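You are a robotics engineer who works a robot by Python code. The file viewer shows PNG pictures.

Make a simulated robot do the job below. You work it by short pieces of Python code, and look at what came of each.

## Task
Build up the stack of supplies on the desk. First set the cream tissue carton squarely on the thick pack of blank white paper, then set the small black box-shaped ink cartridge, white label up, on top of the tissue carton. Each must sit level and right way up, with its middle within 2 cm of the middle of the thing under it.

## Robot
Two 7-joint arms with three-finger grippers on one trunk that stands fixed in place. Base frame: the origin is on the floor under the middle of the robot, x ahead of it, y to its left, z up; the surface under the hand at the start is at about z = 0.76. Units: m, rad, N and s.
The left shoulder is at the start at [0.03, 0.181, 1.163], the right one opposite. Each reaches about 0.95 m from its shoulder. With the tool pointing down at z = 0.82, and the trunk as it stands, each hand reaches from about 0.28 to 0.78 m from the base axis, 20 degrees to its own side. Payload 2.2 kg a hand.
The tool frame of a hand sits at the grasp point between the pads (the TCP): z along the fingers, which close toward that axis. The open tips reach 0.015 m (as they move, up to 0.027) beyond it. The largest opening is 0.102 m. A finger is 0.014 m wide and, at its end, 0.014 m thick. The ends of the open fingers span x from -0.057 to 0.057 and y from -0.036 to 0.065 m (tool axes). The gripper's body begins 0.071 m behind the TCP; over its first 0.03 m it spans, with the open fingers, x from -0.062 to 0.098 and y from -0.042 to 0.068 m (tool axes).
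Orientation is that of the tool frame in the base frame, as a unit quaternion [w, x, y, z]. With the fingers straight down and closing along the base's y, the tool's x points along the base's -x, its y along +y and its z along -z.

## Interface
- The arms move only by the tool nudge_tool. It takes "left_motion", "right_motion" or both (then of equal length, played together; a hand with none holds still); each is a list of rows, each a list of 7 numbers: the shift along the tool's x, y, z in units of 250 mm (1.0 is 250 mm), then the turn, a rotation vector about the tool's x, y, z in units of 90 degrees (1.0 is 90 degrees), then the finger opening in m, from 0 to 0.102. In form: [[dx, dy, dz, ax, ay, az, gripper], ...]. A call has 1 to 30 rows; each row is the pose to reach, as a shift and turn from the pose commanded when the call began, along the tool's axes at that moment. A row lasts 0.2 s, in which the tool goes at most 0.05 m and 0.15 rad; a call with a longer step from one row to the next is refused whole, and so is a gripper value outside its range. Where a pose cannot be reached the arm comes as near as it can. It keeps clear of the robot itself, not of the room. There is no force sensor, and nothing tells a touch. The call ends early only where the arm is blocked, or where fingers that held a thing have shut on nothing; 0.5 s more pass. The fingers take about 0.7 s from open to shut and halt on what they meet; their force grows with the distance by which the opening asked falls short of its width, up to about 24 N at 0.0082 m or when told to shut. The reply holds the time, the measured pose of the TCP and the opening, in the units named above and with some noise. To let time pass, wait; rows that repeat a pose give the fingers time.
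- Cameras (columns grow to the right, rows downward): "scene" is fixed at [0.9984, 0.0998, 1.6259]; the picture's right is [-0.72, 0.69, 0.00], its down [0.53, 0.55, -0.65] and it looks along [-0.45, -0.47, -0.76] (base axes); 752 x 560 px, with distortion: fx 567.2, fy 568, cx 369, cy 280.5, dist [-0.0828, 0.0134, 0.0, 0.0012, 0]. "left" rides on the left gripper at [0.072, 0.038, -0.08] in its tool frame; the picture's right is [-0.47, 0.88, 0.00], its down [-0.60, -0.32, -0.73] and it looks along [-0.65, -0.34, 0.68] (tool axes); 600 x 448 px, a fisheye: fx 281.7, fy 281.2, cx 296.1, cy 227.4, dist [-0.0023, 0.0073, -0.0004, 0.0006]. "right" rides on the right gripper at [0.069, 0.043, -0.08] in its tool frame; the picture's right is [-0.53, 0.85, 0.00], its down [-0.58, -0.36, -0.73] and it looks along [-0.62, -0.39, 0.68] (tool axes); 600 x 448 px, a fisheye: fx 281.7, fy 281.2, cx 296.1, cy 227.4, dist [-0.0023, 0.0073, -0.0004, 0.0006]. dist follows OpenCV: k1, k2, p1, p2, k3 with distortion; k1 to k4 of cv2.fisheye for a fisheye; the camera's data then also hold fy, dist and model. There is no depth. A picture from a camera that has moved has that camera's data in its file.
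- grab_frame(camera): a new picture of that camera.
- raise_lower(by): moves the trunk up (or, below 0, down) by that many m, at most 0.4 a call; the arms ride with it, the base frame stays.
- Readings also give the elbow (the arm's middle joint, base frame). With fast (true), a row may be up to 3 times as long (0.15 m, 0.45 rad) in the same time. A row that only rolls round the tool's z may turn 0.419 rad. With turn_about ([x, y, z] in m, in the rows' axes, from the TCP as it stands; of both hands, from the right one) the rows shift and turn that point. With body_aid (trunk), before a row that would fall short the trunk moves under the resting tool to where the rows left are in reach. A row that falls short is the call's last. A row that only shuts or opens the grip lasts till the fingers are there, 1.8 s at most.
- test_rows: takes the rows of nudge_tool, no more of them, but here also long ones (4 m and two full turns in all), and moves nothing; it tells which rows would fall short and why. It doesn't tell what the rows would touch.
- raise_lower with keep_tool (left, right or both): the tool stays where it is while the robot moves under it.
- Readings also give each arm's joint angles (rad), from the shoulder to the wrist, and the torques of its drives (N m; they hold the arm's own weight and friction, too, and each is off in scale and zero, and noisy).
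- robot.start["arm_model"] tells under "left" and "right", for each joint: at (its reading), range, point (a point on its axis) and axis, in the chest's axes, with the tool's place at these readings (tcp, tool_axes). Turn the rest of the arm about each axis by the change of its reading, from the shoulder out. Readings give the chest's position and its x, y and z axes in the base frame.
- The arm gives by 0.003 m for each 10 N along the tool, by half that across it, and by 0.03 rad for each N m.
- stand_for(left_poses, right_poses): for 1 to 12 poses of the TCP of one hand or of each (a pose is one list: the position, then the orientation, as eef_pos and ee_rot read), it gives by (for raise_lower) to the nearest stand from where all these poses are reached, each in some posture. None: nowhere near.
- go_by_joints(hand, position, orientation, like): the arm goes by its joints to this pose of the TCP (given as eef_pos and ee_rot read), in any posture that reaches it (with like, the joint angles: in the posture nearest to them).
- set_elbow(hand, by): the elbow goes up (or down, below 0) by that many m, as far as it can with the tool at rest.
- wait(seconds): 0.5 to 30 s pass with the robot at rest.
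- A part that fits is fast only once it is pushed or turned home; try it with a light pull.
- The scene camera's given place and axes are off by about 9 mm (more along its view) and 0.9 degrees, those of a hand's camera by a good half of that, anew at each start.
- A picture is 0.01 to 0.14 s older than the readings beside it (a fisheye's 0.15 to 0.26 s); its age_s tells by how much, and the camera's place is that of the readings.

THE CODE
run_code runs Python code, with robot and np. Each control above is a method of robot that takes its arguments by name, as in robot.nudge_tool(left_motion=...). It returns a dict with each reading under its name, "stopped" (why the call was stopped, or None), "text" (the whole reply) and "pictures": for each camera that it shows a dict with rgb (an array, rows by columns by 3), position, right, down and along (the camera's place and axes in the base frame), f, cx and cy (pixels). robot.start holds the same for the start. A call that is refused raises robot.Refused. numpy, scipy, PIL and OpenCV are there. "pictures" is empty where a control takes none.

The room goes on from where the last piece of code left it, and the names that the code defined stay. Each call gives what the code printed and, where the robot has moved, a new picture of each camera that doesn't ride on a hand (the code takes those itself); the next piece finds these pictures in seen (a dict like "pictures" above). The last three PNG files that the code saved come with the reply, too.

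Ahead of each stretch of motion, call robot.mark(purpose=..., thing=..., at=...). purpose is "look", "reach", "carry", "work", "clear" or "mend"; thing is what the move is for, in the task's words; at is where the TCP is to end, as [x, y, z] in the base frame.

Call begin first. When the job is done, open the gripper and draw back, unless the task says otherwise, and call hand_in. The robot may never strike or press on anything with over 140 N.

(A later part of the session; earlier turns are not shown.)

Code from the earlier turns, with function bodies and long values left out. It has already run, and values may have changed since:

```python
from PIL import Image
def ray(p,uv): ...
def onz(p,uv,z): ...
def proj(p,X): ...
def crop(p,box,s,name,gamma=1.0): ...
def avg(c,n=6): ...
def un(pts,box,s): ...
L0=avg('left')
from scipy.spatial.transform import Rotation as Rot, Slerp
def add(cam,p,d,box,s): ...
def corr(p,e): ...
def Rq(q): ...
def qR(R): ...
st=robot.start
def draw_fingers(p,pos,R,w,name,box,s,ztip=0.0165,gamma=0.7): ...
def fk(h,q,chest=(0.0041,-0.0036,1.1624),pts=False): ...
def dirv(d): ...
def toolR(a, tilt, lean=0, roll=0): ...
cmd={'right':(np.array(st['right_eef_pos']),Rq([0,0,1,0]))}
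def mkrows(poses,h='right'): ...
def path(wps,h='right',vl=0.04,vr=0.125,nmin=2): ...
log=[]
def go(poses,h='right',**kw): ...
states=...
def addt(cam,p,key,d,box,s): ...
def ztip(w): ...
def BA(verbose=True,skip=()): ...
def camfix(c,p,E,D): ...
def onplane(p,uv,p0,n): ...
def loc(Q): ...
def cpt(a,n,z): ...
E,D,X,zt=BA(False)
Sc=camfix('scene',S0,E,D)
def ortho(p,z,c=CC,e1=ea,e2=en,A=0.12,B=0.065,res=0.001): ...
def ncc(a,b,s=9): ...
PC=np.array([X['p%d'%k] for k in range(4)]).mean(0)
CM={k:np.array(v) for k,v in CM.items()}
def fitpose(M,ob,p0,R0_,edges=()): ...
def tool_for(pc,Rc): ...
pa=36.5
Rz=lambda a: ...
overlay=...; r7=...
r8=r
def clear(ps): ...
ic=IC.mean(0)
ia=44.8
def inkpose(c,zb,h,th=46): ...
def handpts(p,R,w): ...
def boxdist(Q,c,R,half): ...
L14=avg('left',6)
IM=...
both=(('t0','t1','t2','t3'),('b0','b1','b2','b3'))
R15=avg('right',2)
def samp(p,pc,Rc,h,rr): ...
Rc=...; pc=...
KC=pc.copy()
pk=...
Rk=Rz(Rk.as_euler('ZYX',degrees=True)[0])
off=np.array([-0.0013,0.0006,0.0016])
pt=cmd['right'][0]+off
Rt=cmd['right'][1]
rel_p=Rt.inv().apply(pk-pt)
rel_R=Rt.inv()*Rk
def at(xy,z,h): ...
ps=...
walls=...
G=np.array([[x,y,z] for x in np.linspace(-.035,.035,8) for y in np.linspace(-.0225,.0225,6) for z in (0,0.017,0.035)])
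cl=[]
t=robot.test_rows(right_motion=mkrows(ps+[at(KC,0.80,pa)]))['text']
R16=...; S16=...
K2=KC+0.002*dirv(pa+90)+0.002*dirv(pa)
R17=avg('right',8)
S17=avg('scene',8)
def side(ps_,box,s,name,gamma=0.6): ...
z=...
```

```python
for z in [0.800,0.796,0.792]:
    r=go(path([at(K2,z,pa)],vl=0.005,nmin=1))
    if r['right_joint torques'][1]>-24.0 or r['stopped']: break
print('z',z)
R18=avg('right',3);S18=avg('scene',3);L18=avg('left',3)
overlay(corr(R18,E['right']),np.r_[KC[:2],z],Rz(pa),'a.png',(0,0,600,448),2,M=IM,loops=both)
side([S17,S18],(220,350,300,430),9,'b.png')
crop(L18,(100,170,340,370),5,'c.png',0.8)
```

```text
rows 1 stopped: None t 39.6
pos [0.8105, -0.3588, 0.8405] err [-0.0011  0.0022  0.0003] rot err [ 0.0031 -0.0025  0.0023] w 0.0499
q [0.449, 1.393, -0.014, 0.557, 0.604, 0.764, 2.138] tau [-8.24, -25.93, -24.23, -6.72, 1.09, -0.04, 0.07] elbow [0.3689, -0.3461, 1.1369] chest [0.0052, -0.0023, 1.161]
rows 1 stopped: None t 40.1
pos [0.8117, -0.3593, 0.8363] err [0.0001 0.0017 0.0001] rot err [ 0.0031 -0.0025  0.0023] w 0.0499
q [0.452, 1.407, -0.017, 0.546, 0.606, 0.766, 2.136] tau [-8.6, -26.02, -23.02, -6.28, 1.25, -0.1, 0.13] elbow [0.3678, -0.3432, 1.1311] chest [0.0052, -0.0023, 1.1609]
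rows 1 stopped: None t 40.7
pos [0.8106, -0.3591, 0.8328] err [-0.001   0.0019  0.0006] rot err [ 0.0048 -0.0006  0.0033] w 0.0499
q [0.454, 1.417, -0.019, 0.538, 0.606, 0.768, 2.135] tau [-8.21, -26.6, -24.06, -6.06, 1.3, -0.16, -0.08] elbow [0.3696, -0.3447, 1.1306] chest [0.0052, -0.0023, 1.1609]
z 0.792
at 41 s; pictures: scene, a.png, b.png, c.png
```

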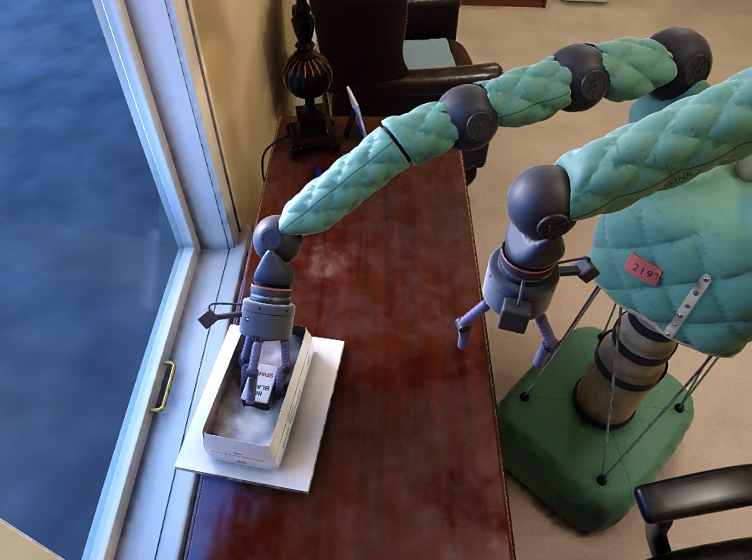

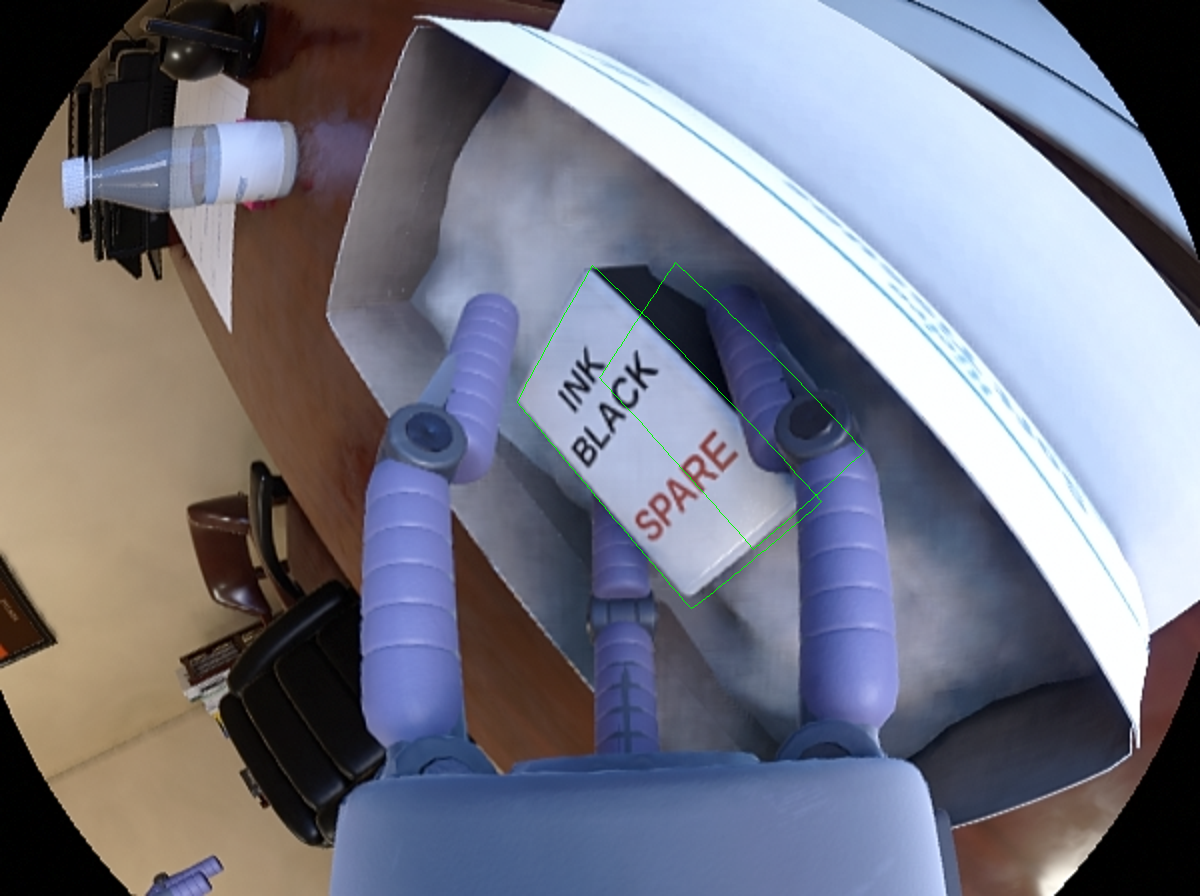

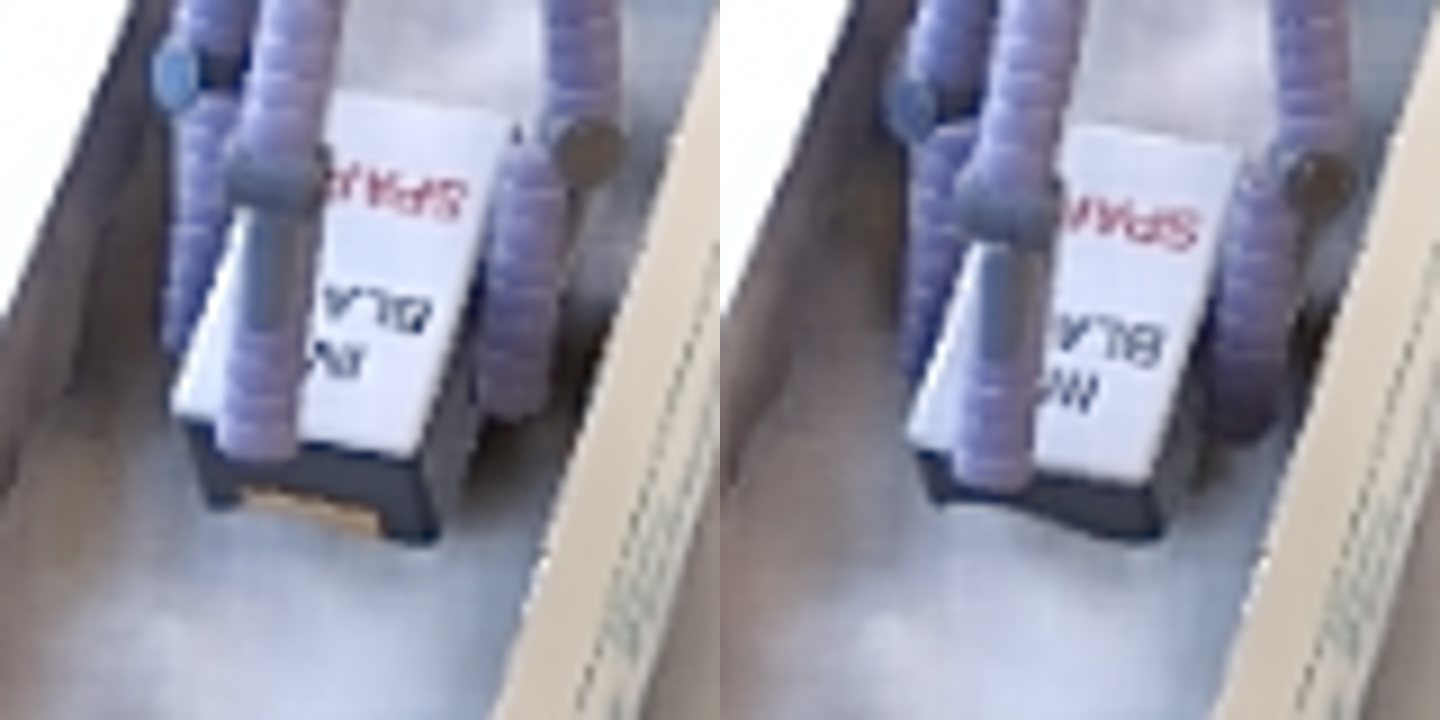

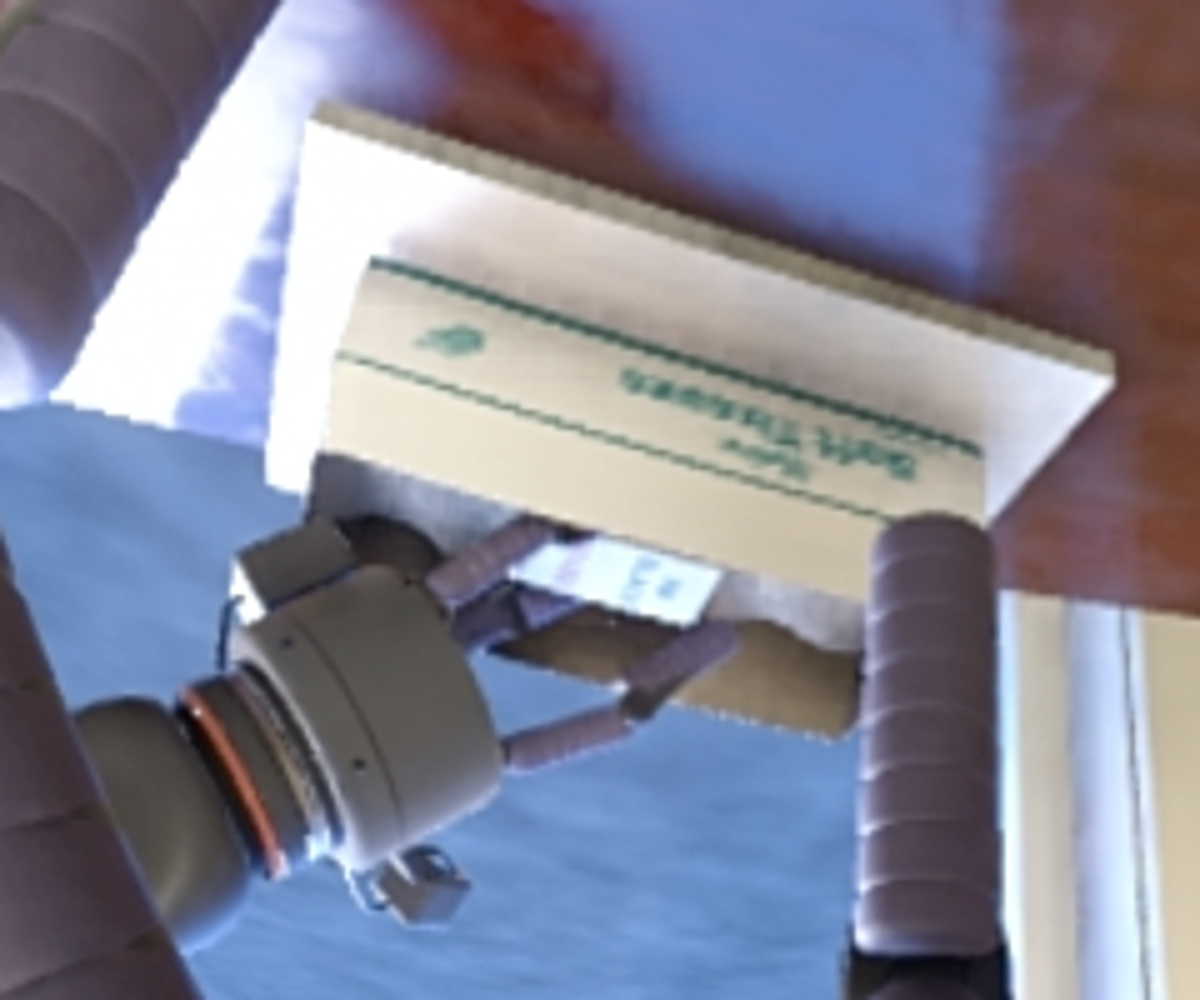

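```python
p0_,R0r,_=states['R0']
for rho in (0.058,0.0654):
    Q=onplane(Sc,un([(268,398),(410,410),(268,245),(415,255)],(290,100),8),p0_+R0r.apply(rho*dirv(210)),R0r.apply(dirv(210)))
    l=R0r.inv().apply(Q-p0_);print(rho,np.c_[l@dirv(210),l@dirv(120),l[:,2]])
# corner nearest the rim, from several views
views=[(Sc,un([(410,410)],(290,100),8),st),(Sc,un([(135,368)],(375,90),8),log[0]),(Sc,un([(240,252)],(320,130),6),r7),(Sc,un([(250,350)],(320,130),6),r8),(corr(L18,E['left']),un([(330,517)],(100,170),5),r)]
A=np.zeros((3,3));b=np.zeros(3)
for p,uv,rr in views:
    Rr=Rq(rr['right_ee_rot']);o=Rr.inv().apply(p['position']-rr['right_eef_pos']);d=Rr.inv().apply(ray(p,uv)[0]);M=np.eye(3)-np.outer(d,d);A+=M;b+=M@o
bc=np.linalg.solve(A,b);print(bc,bc@dirv(210),bc@dirv(120))
def atp(xy,z,h,pitch=0,roll=0): return tool_for(np.array([xy[0],xy[1],z]),Rot.from_euler('ZYX',[h,pitch,roll],degrees=True))+(0,)
for z,pt_ in [(0.792,0),(0.774,0),(0.776,4),(0.776,6),(0.777,8)]:
    p,R,g=atp(K2,z,pa,pt_)
    print(z,pt_,[Rz(36).inv().apply(p+off+R.apply(c)-KC) for c in (bc,np.array([-0.062,-0.02,-0.071]),bc-0.015*dirv(210))],robot.test_rows(right_motion=mkrows([(p,R,g)]))['text'])
```

```text
0.058 [[ 0.058   0.1573 -0.1609]
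 [ 0.058   0.2937 -0.2565]
 [ 0.058   0.171  -0.2005]
 [ 0.058   0.3029 -0.2871]]
0.0654 [[ 0.0654  0.2108 -0.2005]
 [ 0.0654  0.3355 -0.2879]
 [ 0.0654  0.2234 -0.2368]
 [ 0.0654  0.3439 -0.3159]]
[-0.05    0.0399 -0.0805] 0.023360560150569386 0.05959462214157331
0.792 0 [array([-0.0979, -0.0082,  0.0729]), array([-0.0762,  0.0492,  0.0804]), array([-0.093 , -0.0213,  0.0783])] every row is in reach
0.774 0 [array([-0.0979, -0.0082,  0.0549]), array([-0.0762,  0.0492,  0.0624]), array([-0.093 , -0.0213,  0.0603])] every row is in reach
0.776 4 [array([-0.094 , -0.0082,  0.0637]), array([-0.0718,  0.0493,  0.0697]), array([-0.0887, -0.0213,  0.0688])] every row is in reach
0.776 6 [array([-0.0919, -0.0082,  0.0671]), array([-0.0695,  0.0493,  0.0722]), array([-0.0864, -0.0212,  0.0719])] every row is in reach
0.777 8 [array([-0.0896, -0.0081,  0.0713]), array([-0.0671,  0.0493,  0.0756]), array([-0.084 , -0.0212,  0.076 ])] right hand would fall short: row 1 (row 1: the arm is stretched; short by 0.005 m and 0.035 rad; the last pose is in reach with the trunk moved by -0.05 m; with body_aid the robot looks for a place from which the rows are in reach)
at 41 s; pictures: scene
```

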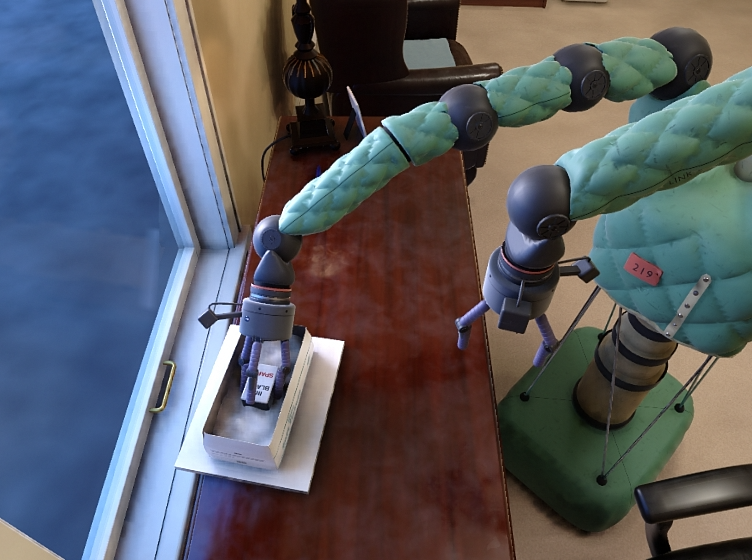

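```python
rimp=KC+Rz(36).apply([-0.1075,0,0.073])
def bclear(p,R): l=R.inv().apply(rimp-p-off);return round(l@dirv(150)-0.065,4),round(l[2],3)
off=np.array([-0.0007,0.0015,0.0005])
# keep the present pose as the reference
pk=np.r_[K2[:2],0.7915];pt=cmd['right'][0]+off;Rt=cmd['right'][1];rel_p=Rt.inv().apply(pk-pt);rel_R=Rt.inv()*Rz(pa)
print('now',bclear(*cmd['right']))
for fw,pt_ in [(0,0),(0.004,3),(0.006,3),(0.004,4),(0.002,5),(0.006,4),(0.008,2)]:
    z=0.7725+0.0346*np.sin(np.radians(pt_))
    p,R,g=atp(K2+fw*dirv(pa),z,pa,pt_)
    print(fw,pt_,bclear(p,R),robot.test_rows(right_motion=mkrows([(p,R,g)]))['text'])
Q=onplane(Sc,un([(268,398),(410,410),(268,245),(415,255)],(290,100),8),p0_+R0r.apply(0.064*dirv(150)),R0r.apply(dirv(150)))
l=R0r.inv().apply(Q-p0_);print(np.c_[l@dirv(60),l[:,2]])
```

```text
now (np.float64(0.0049), np.float64(-0.089))
0 0 (np.float64(-0.0087), np.float64(-0.102)) every row is in reach
0.004 3 (np.float64(0.0021), np.float64(-0.102)) every row is in reach
0.006 3 (np.float64(0.0036), np.float64(-0.104)) every row is in reach
0.004 4 (np.float64(0.0048), np.float64(-0.101)) every row is in reach
0.002 5 (np.float64(0.0059), np.float64(-0.099)) every row is in reach
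0.006 4 (np.float64(0.0062), np.float64(-0.102)) right hand would fall short: row 1 (row 1: the arm is stretched; short by 0.004 m and 0.017 rad; the last pose is in reach with the trunk moved by -0.05 m; with body_aid the robot looks for a place from which the rows are in reach)
0.008 2 (np.float64(0.0023), np.float64(-0.106)) every row is in reach
[[-0.0127 -0.0807]
 [ 0.0169 -0.0837]
 [-0.0103 -0.1169]
 [ 0.0195 -0.1202]]
at 41 s; pictures: scene
```

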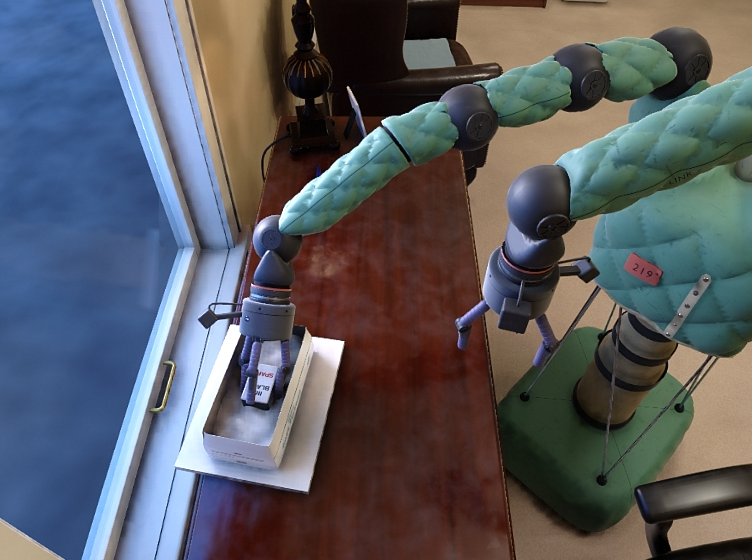

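```python
for ze,fw,pt_ in [(0.786,0.002,1.5),(0.781,0.003,2.5),(0.7765,0.004,3.3),(0.7732,0.004,4),(0.771,0.004,4)]:
    z=ze+0.0346*np.sin(np.radians(pt_))
    w=atp(K2+fw*dirv(pa),z,pa,pt_);print(ze,bclear(*w[:2]))
    r=go([w])
    if r['right_joint torques'][1]>-24.3 or r['stopped']: break
R19=avg('right',3);S19=avg('scene',3);L19=avg('left',3)
crop(R19,(0,0,600,448),2,'a.png',0.8)
overlay(corr(S19,E['scene']),KC,Rz(36),'b.png',(160,290,360,490),6,gamma=1.0)
overlay(corr(L19,E['left']),KC,Rz(36),'c.png',(100,170,340,370),5)
```

```text
0.786 (np.float64(0.0061), np.float64(-0.093))
rows 1 stopped: None t 41.5
pos [0.8121, -0.3592, 0.8279] err [-0.002  -0.0001  0.0004] rot err [ 0.0006 -0.0066  0.0018] w 0.0499
q [0.445, 1.463, -0.052, 0.494, 0.548, 0.787, 2.19] tau [-8.85, -26.68, -22.97, -6.09, 1.23, -0.09, 0.04] elbow [0.3729, -0.3377, 1.118] chest [0.0051, -0.0023, 1.161]
0.781 (np.float64(0.0059), np.float64(-0.096))
rows 1 stopped: None t 43.1
pos [0.8123, -0.3574, 0.8231] err [-0.0032  0.0007  0.0001] rot err [ 0.005   0.0014 -0.0019] w 0.0499
q [0.442, 1.511, -0.084, 0.447, 0.506, 0.817, 2.238] tau [-8.63, -26.03, -22.86, -5.94, 1.17, -0.23, -0.05] elbow [0.372, -0.3315, 1.1077] chest [0.0051, -0.0023, 1.161]
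0.7765 (np.float64(0.0056), np.float64(-0.099))
rows 1 stopped: None t 43.8
pos [0.8158, -0.3571, 0.819] err [-0.001   0.0001  0.    ] rot err [0.0029 0.004  0.0018] w 0.0499
q [0.436, 1.611, -0.15, 0.349, 0.454, 0.876, 2.299] tau [-8.93, -26.92, -23.51, -6.79, 1.27, -0.27, -0.1] elbow [0.3713, -0.3231, 1.0829] chest [0.0051, -0.0022, 1.161]
0.7732 (np.float64(0.0052), np.float64(-0.101))
rows 1 stopped: None t 44.5
pos [0.8157, -0.3569, 0.8188] err [-0.0015 -0.      0.0028] rot err [ 0.0052 -0.001  -0.0031] w 0.0499
q [0.435, 1.679, -0.201, 0.283, 0.431, 0.92, 2.332] tau [-8.38, -23.45, -20.78, -5.06, 0.45, -0.12, -0.06] elbow [0.3722, -0.317, 1.068] chest [0.0047, -0.002, 1.1605]
at 45 s; pictures: scene, a.png, b.png, c.png
```

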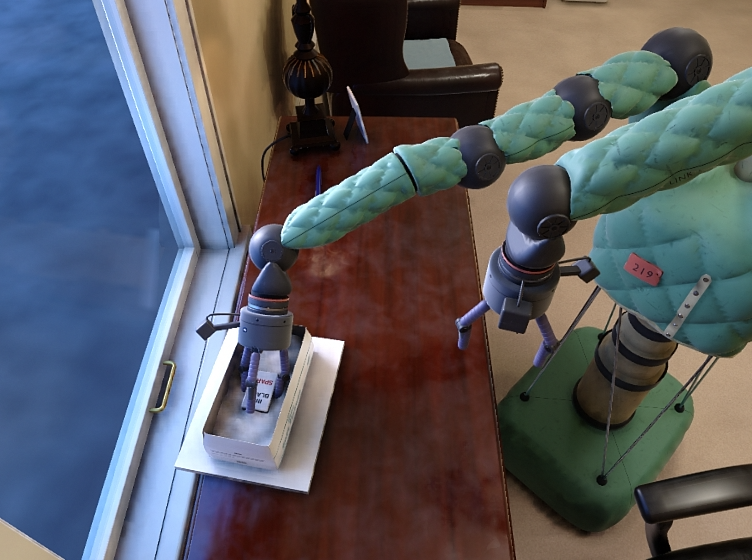

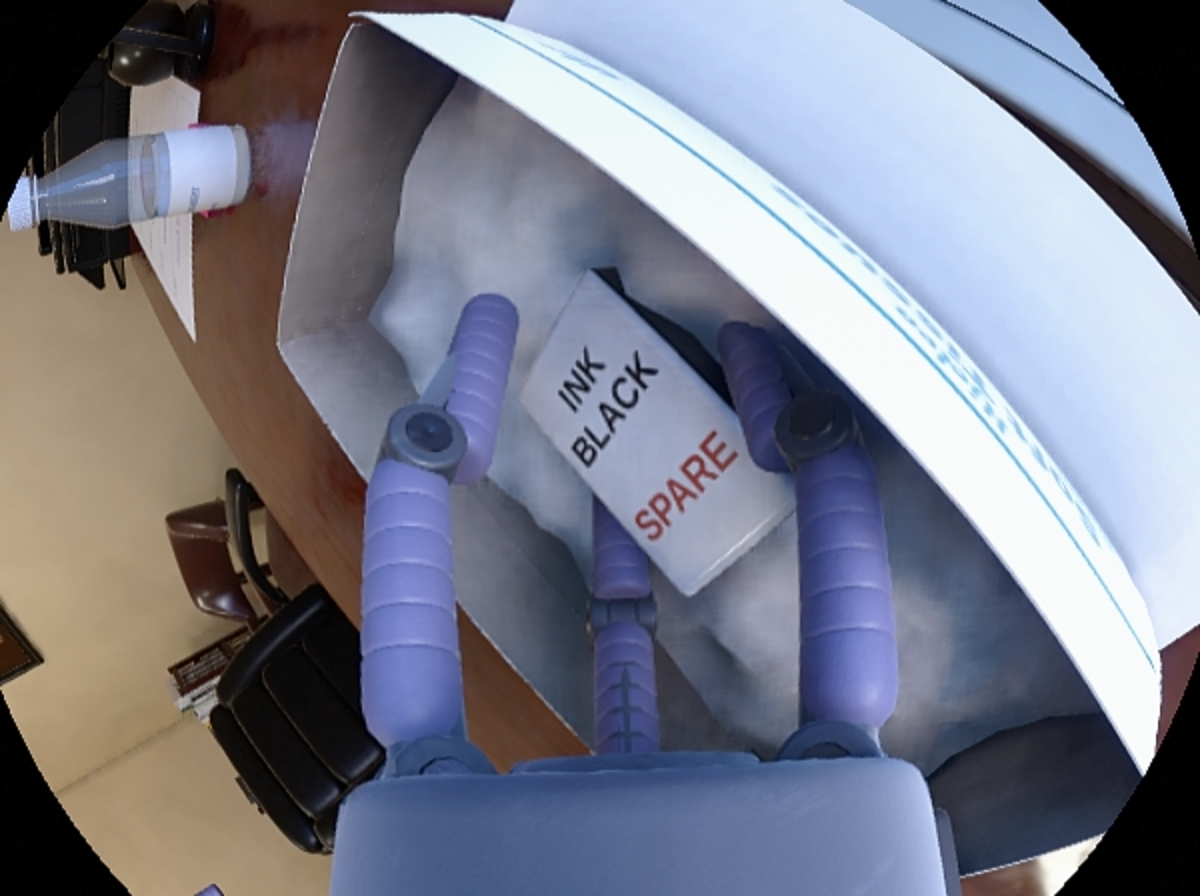

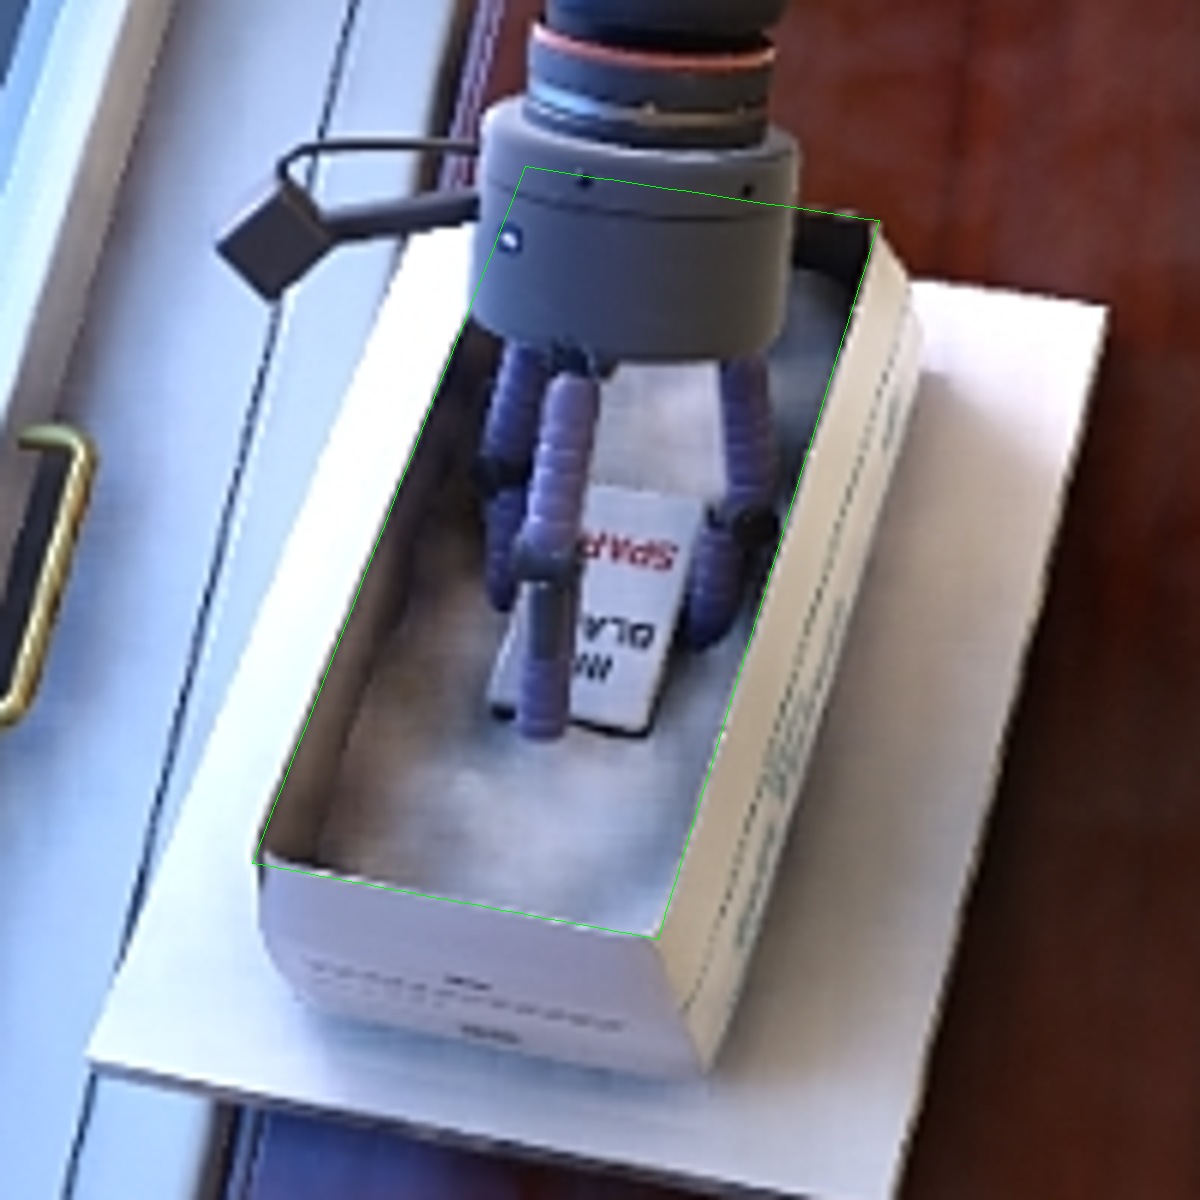

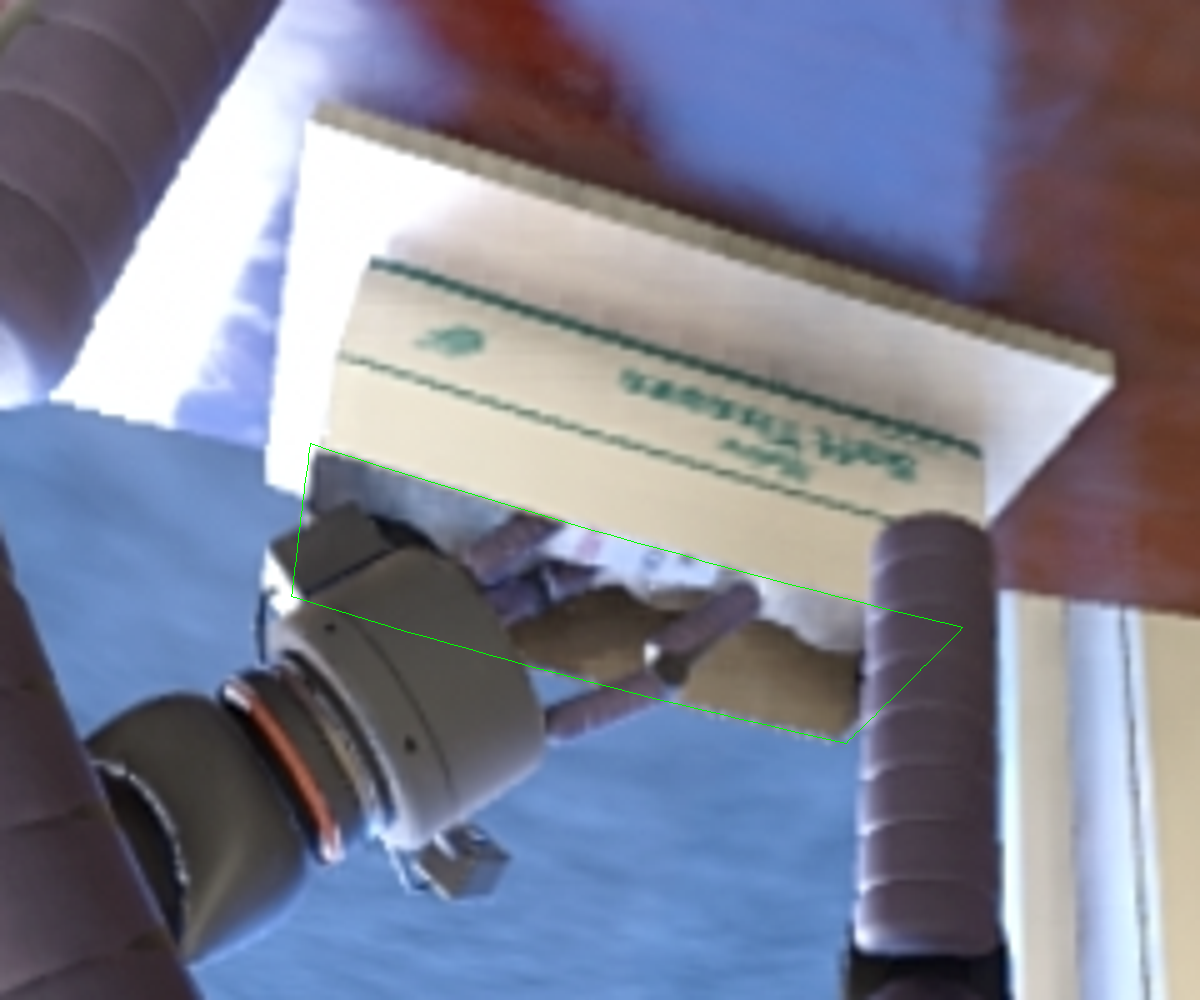

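```python
pe,Re=cmd['right']
robot.mark(purpose='clear',thing='black ink cartridge',at=[0.66,-0.44,0.97])
r=go([(pe,Re,0.060)])
R20=avg('right',4);S20=avg('scene',4)
crop(R20,(220,100,440,330),5,'a.png',0.8)
overlay(corr(S20,E['scene']),KC,Rz(36),'b.png',(160,290,360,490),6,gamma=1.0)
ps=path([(pe+[0,0,0.085]-0.006*dirv(pa),Re,0.06),(pe+[0,0,0.125]-0.06*dirv(pa),Re,0.06),([0.66,-0.44,0.97],toolR(pa,30,0,30),0.09)],vl=0.03)
for p,R,g in ps:
    Q,rad=handpts(p,R,g);Q[-2]=p+off+R.apply(0.052*dirv(150)+[0,0,-0.095]);rad[-2]=0.013
    print(p.round(3),round(g,3),[float(round((boxdist(Q,c,Rz(pa),h)-rad).min(),3)) for c,h in walls],bclear(p,R)[0])
print(robot.test_rows(right_motion=mkrows(ps))['text'])
```

```text
rows 1 stopped: None t 45.4
pos [0.8157, -0.3552, 0.8172] err [-0.0015  0.0017  0.0012] rot err [0.0035 0.0026 0.0013] w 0.058
q [0.433, 1.677, -0.199, 0.291, 0.422, 0.913, 2.335] tau [-8.6, -26.15, -23.33, -5.84, 0.93, -0.3, 0.13] elbow [0.3692, -0.315, 1.0716] chest [0.0042, -0.0019, 1.1611]
[ 0.817 -0.357  0.83 ] 0.06 [0.005, 0.005, 0.015, 0.046] 0.0147
[ 0.816 -0.358  0.857] 0.06 [0.01, 0.009, 0.039, 0.052] 0.0316
[ 0.814 -0.359  0.885] 0.06 [0.015, 0.016, 0.066, 0.069] 0.0489
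[ 0.81  -0.363  0.909] 0.06 [0.033, 0.034, 0.088, 0.09] 0.0602
[ 0.791 -0.378  0.928] 0.06 [0.051, 0.052, 0.092, 0.121] 0.0554
[ 0.767 -0.394  0.942] 0.061 [0.065, 0.065, 0.082, 0.151] 0.043
[ 0.743 -0.406  0.952] 0.068 [0.074, 0.073, 0.076, 0.176] 0.027
[ 0.718 -0.418  0.961] 0.075 [0.084, 0.081, 0.081, 0.202] 0.0063
[ 0.69  -0.43   0.968] 0.083 [0.097, 0.094, 0.093, 0.227] -0.0196
[ 0.67  -0.437  0.97 ] 0.088 [0.11, 0.106, 0.105, 0.244] -0.0397
[ 0.66 -0.44  0.97] 0.09 [0.117, 0.113, 0.112, 0.252] -0.0506
every row is in reach
at 45 s; pictures: scene, a.png, b.png
```

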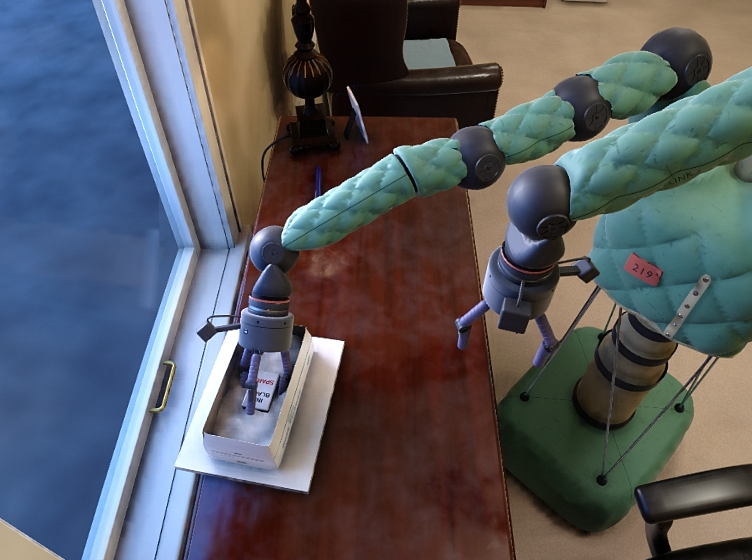

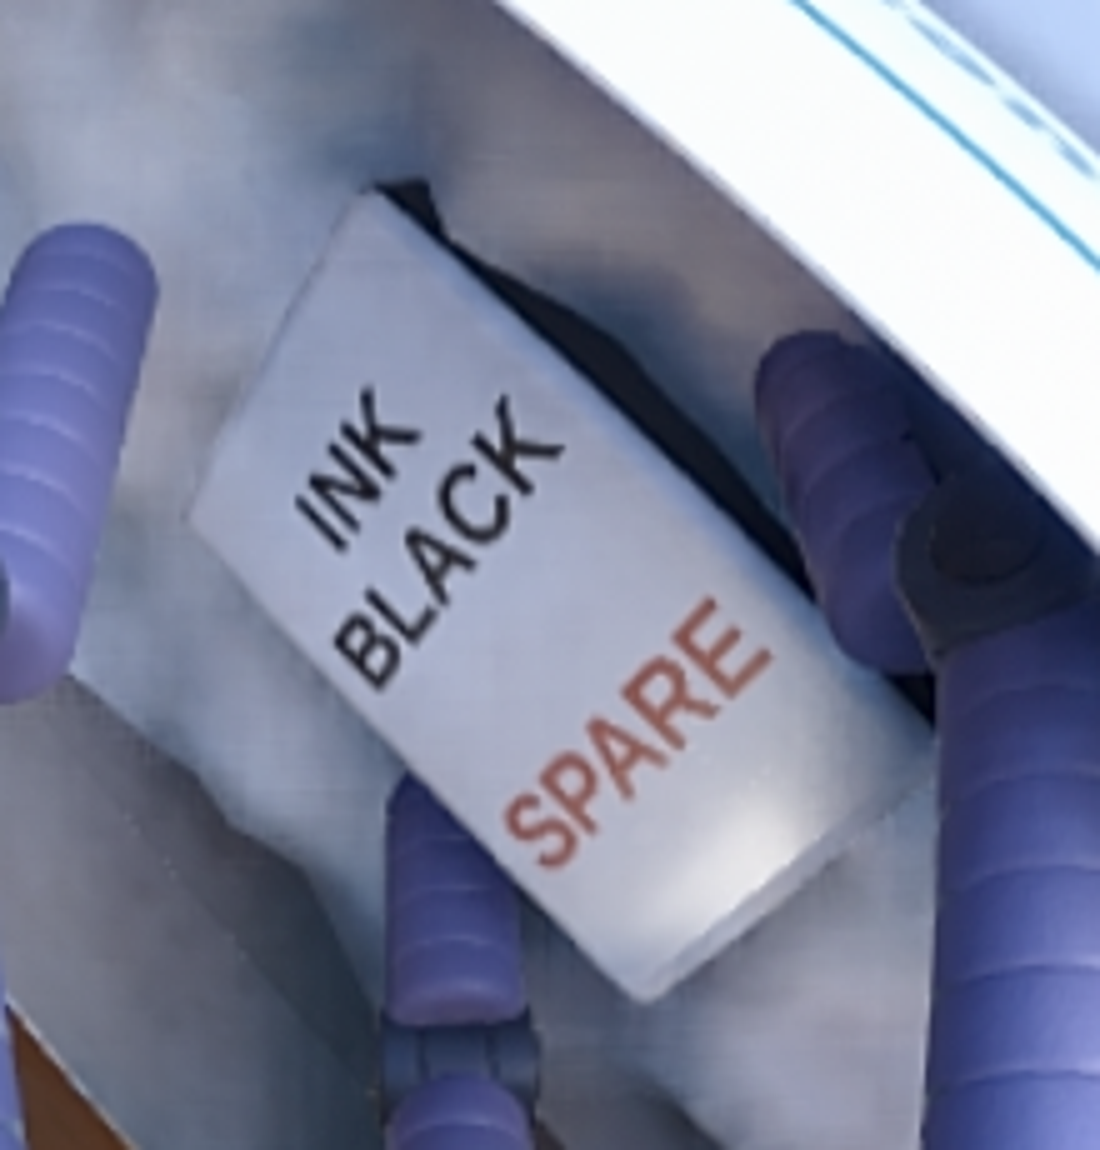

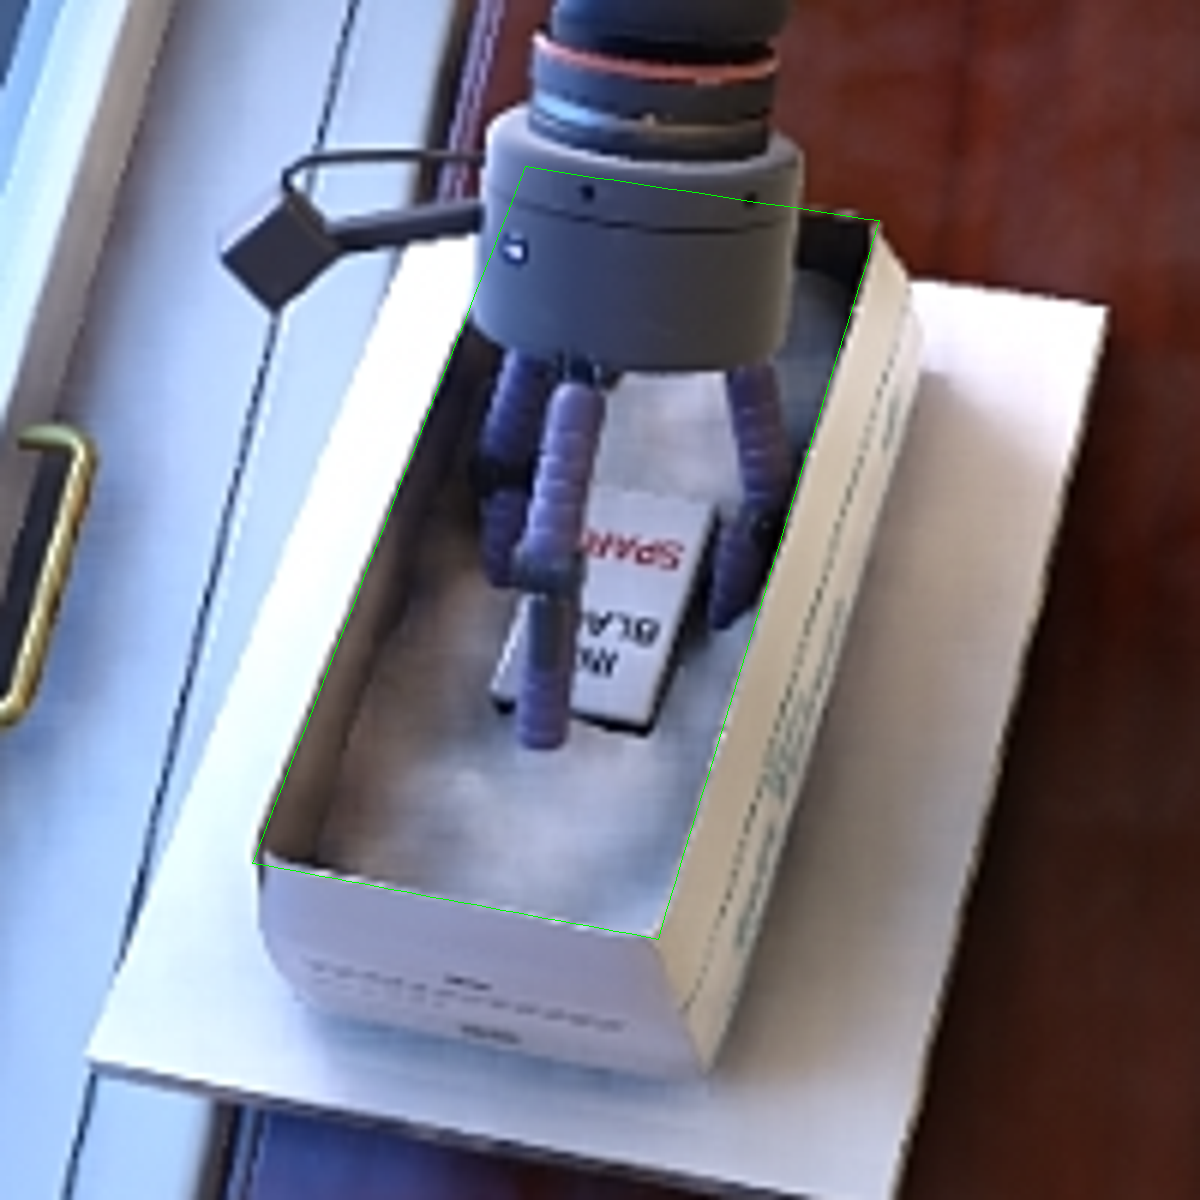

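```python
pk,Rk=fitpose(IM,[(Sc,dict(t1=(719,503),t2=(647,726),t3=(486,697)),(160,290),6),(corr(R20,E['right']),dict(t1=(645,1012),t2=(183,520),t3=(365,180)),(220,100),5)],np.r_[KC[:2],0.775],Rz(pa))
print(pk,Rk.as_euler('ZYX',degrees=True),pk-KC)
if abs(Rk.as_euler('ZYX',degrees=True)[1:]).max()<3 and np.linalg.norm((pk-KC)[:2])<0.012:
    r=go(ps)
    S21=avg('scene',8);R21=avg('right',3);L21=avg('left',3)
    crop(S21,(160,310,360,510),6,'a.png');crop(R21,(0,0,600,448),2,'b.png')
    Image.fromarray(np.hstack([L0['rgb'],L21['rgb']])).save('c.png')
```

```text
resid [ 0.1  0.6 -0.1  0.5 -0.3  0.2  0.3  0.4 -0.1 -0.  -0.  -0. ]
[ 0.8098 -0.3592  0.7757] [35.9006 -0.58   -1.2193] [0.0033 0.003  0.0044]
rows 11 stopped: None t 48.8
pos [0.6598, -0.4398, 0.9695] err [-0.0002  0.0002 -0.0005] rot err [0.004  0.0009 0.0015] w 0.0877
q [0.515, 0.74, 0.058, 1.239, 0.276, 0.749, 2.269] tau [-7.38, -23.34, -22.41, -6.07, 0.67, -0.05, -0.01] elbow [0.2792, -0.3961, 1.3386] chest [0.0043, -0.0029, 1.1631]
at 49 s; pictures: scene, a.png, b.png, c.png
```

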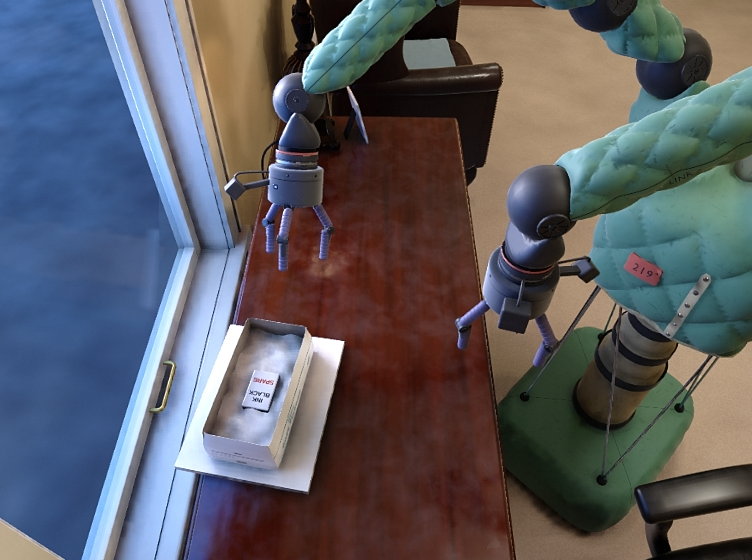

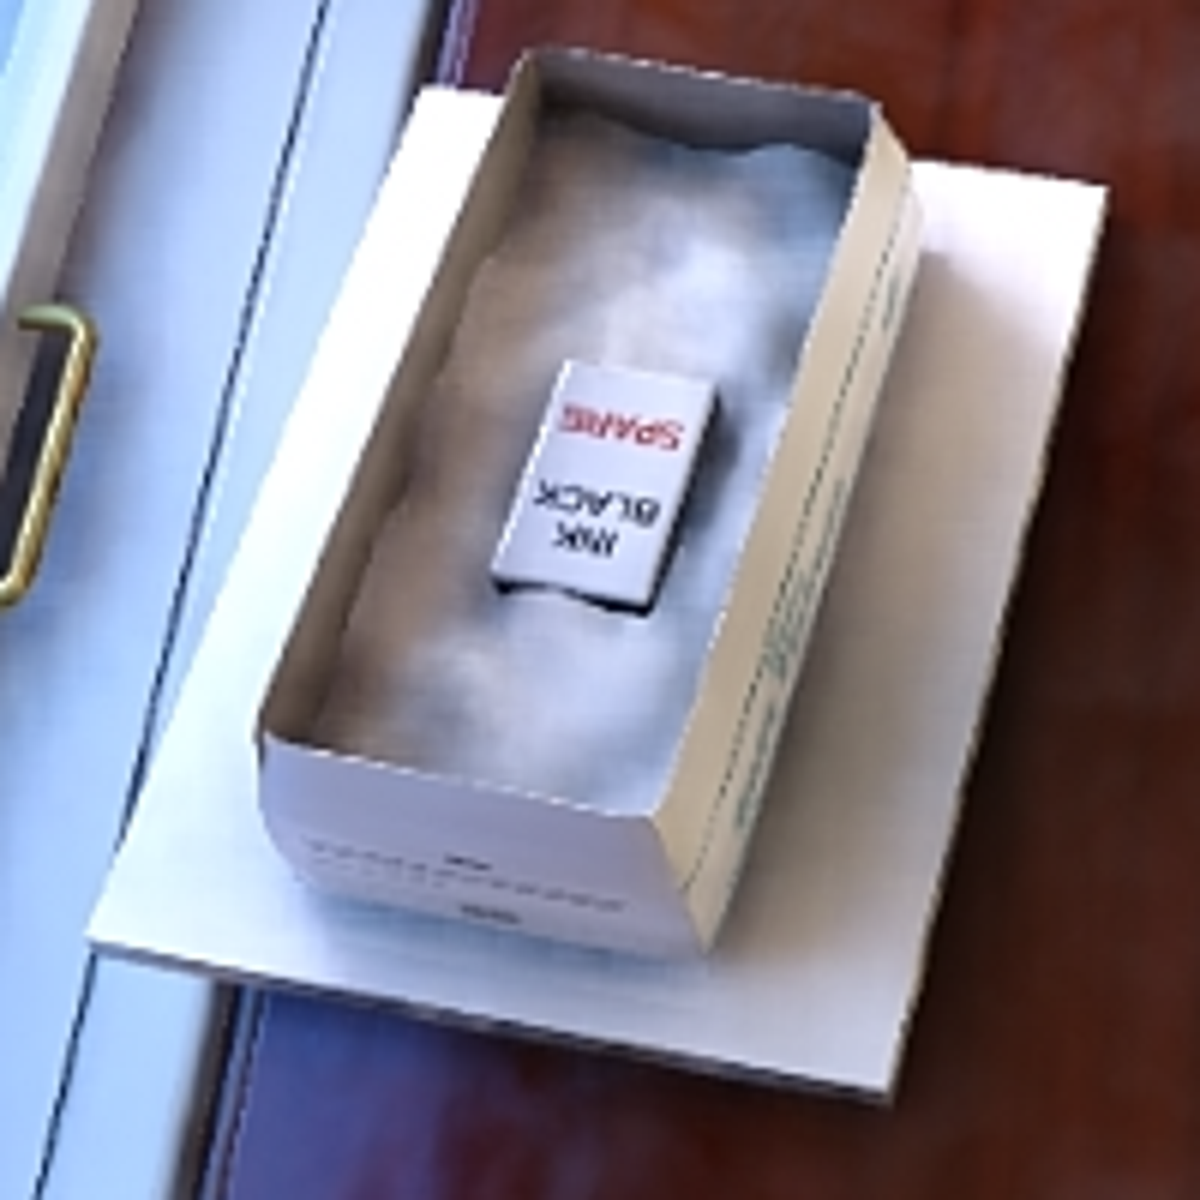

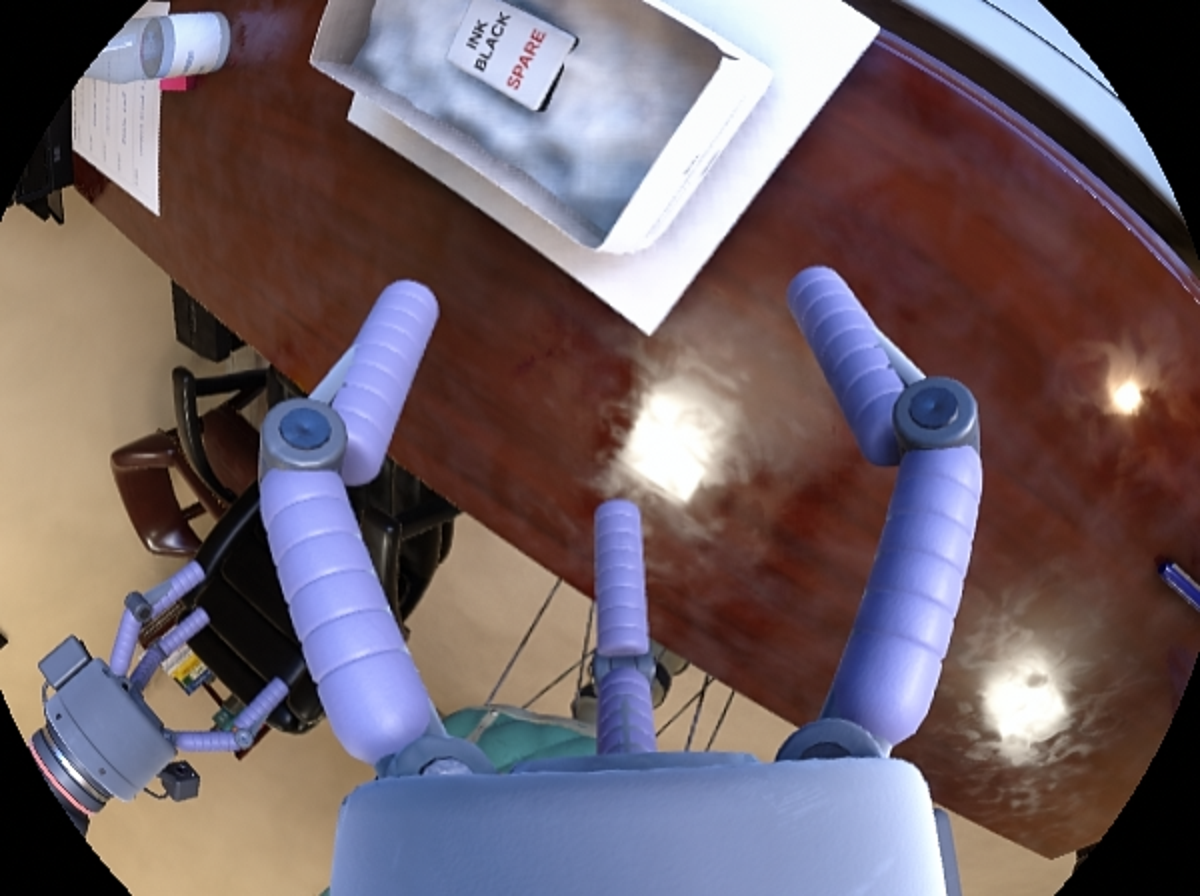

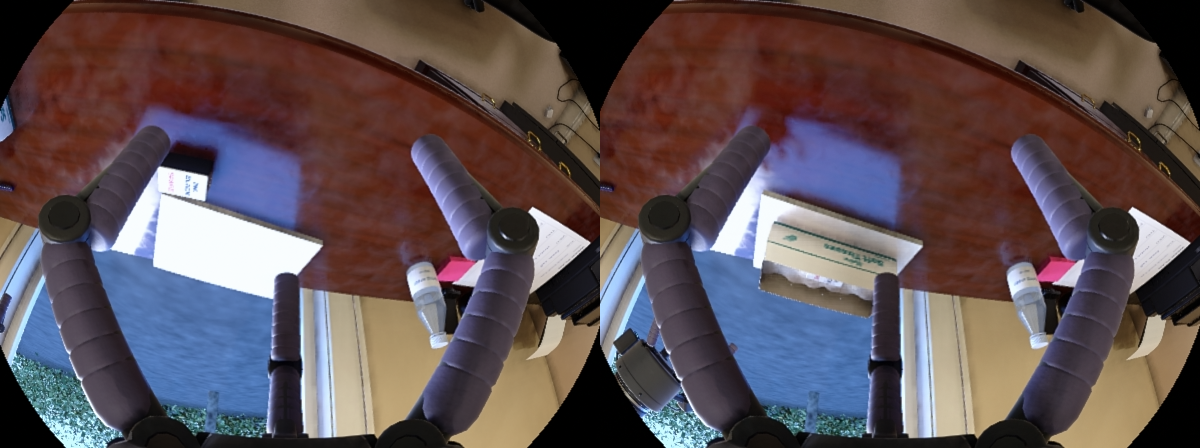

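Request:
hand_in()

```text
Handed in.
```

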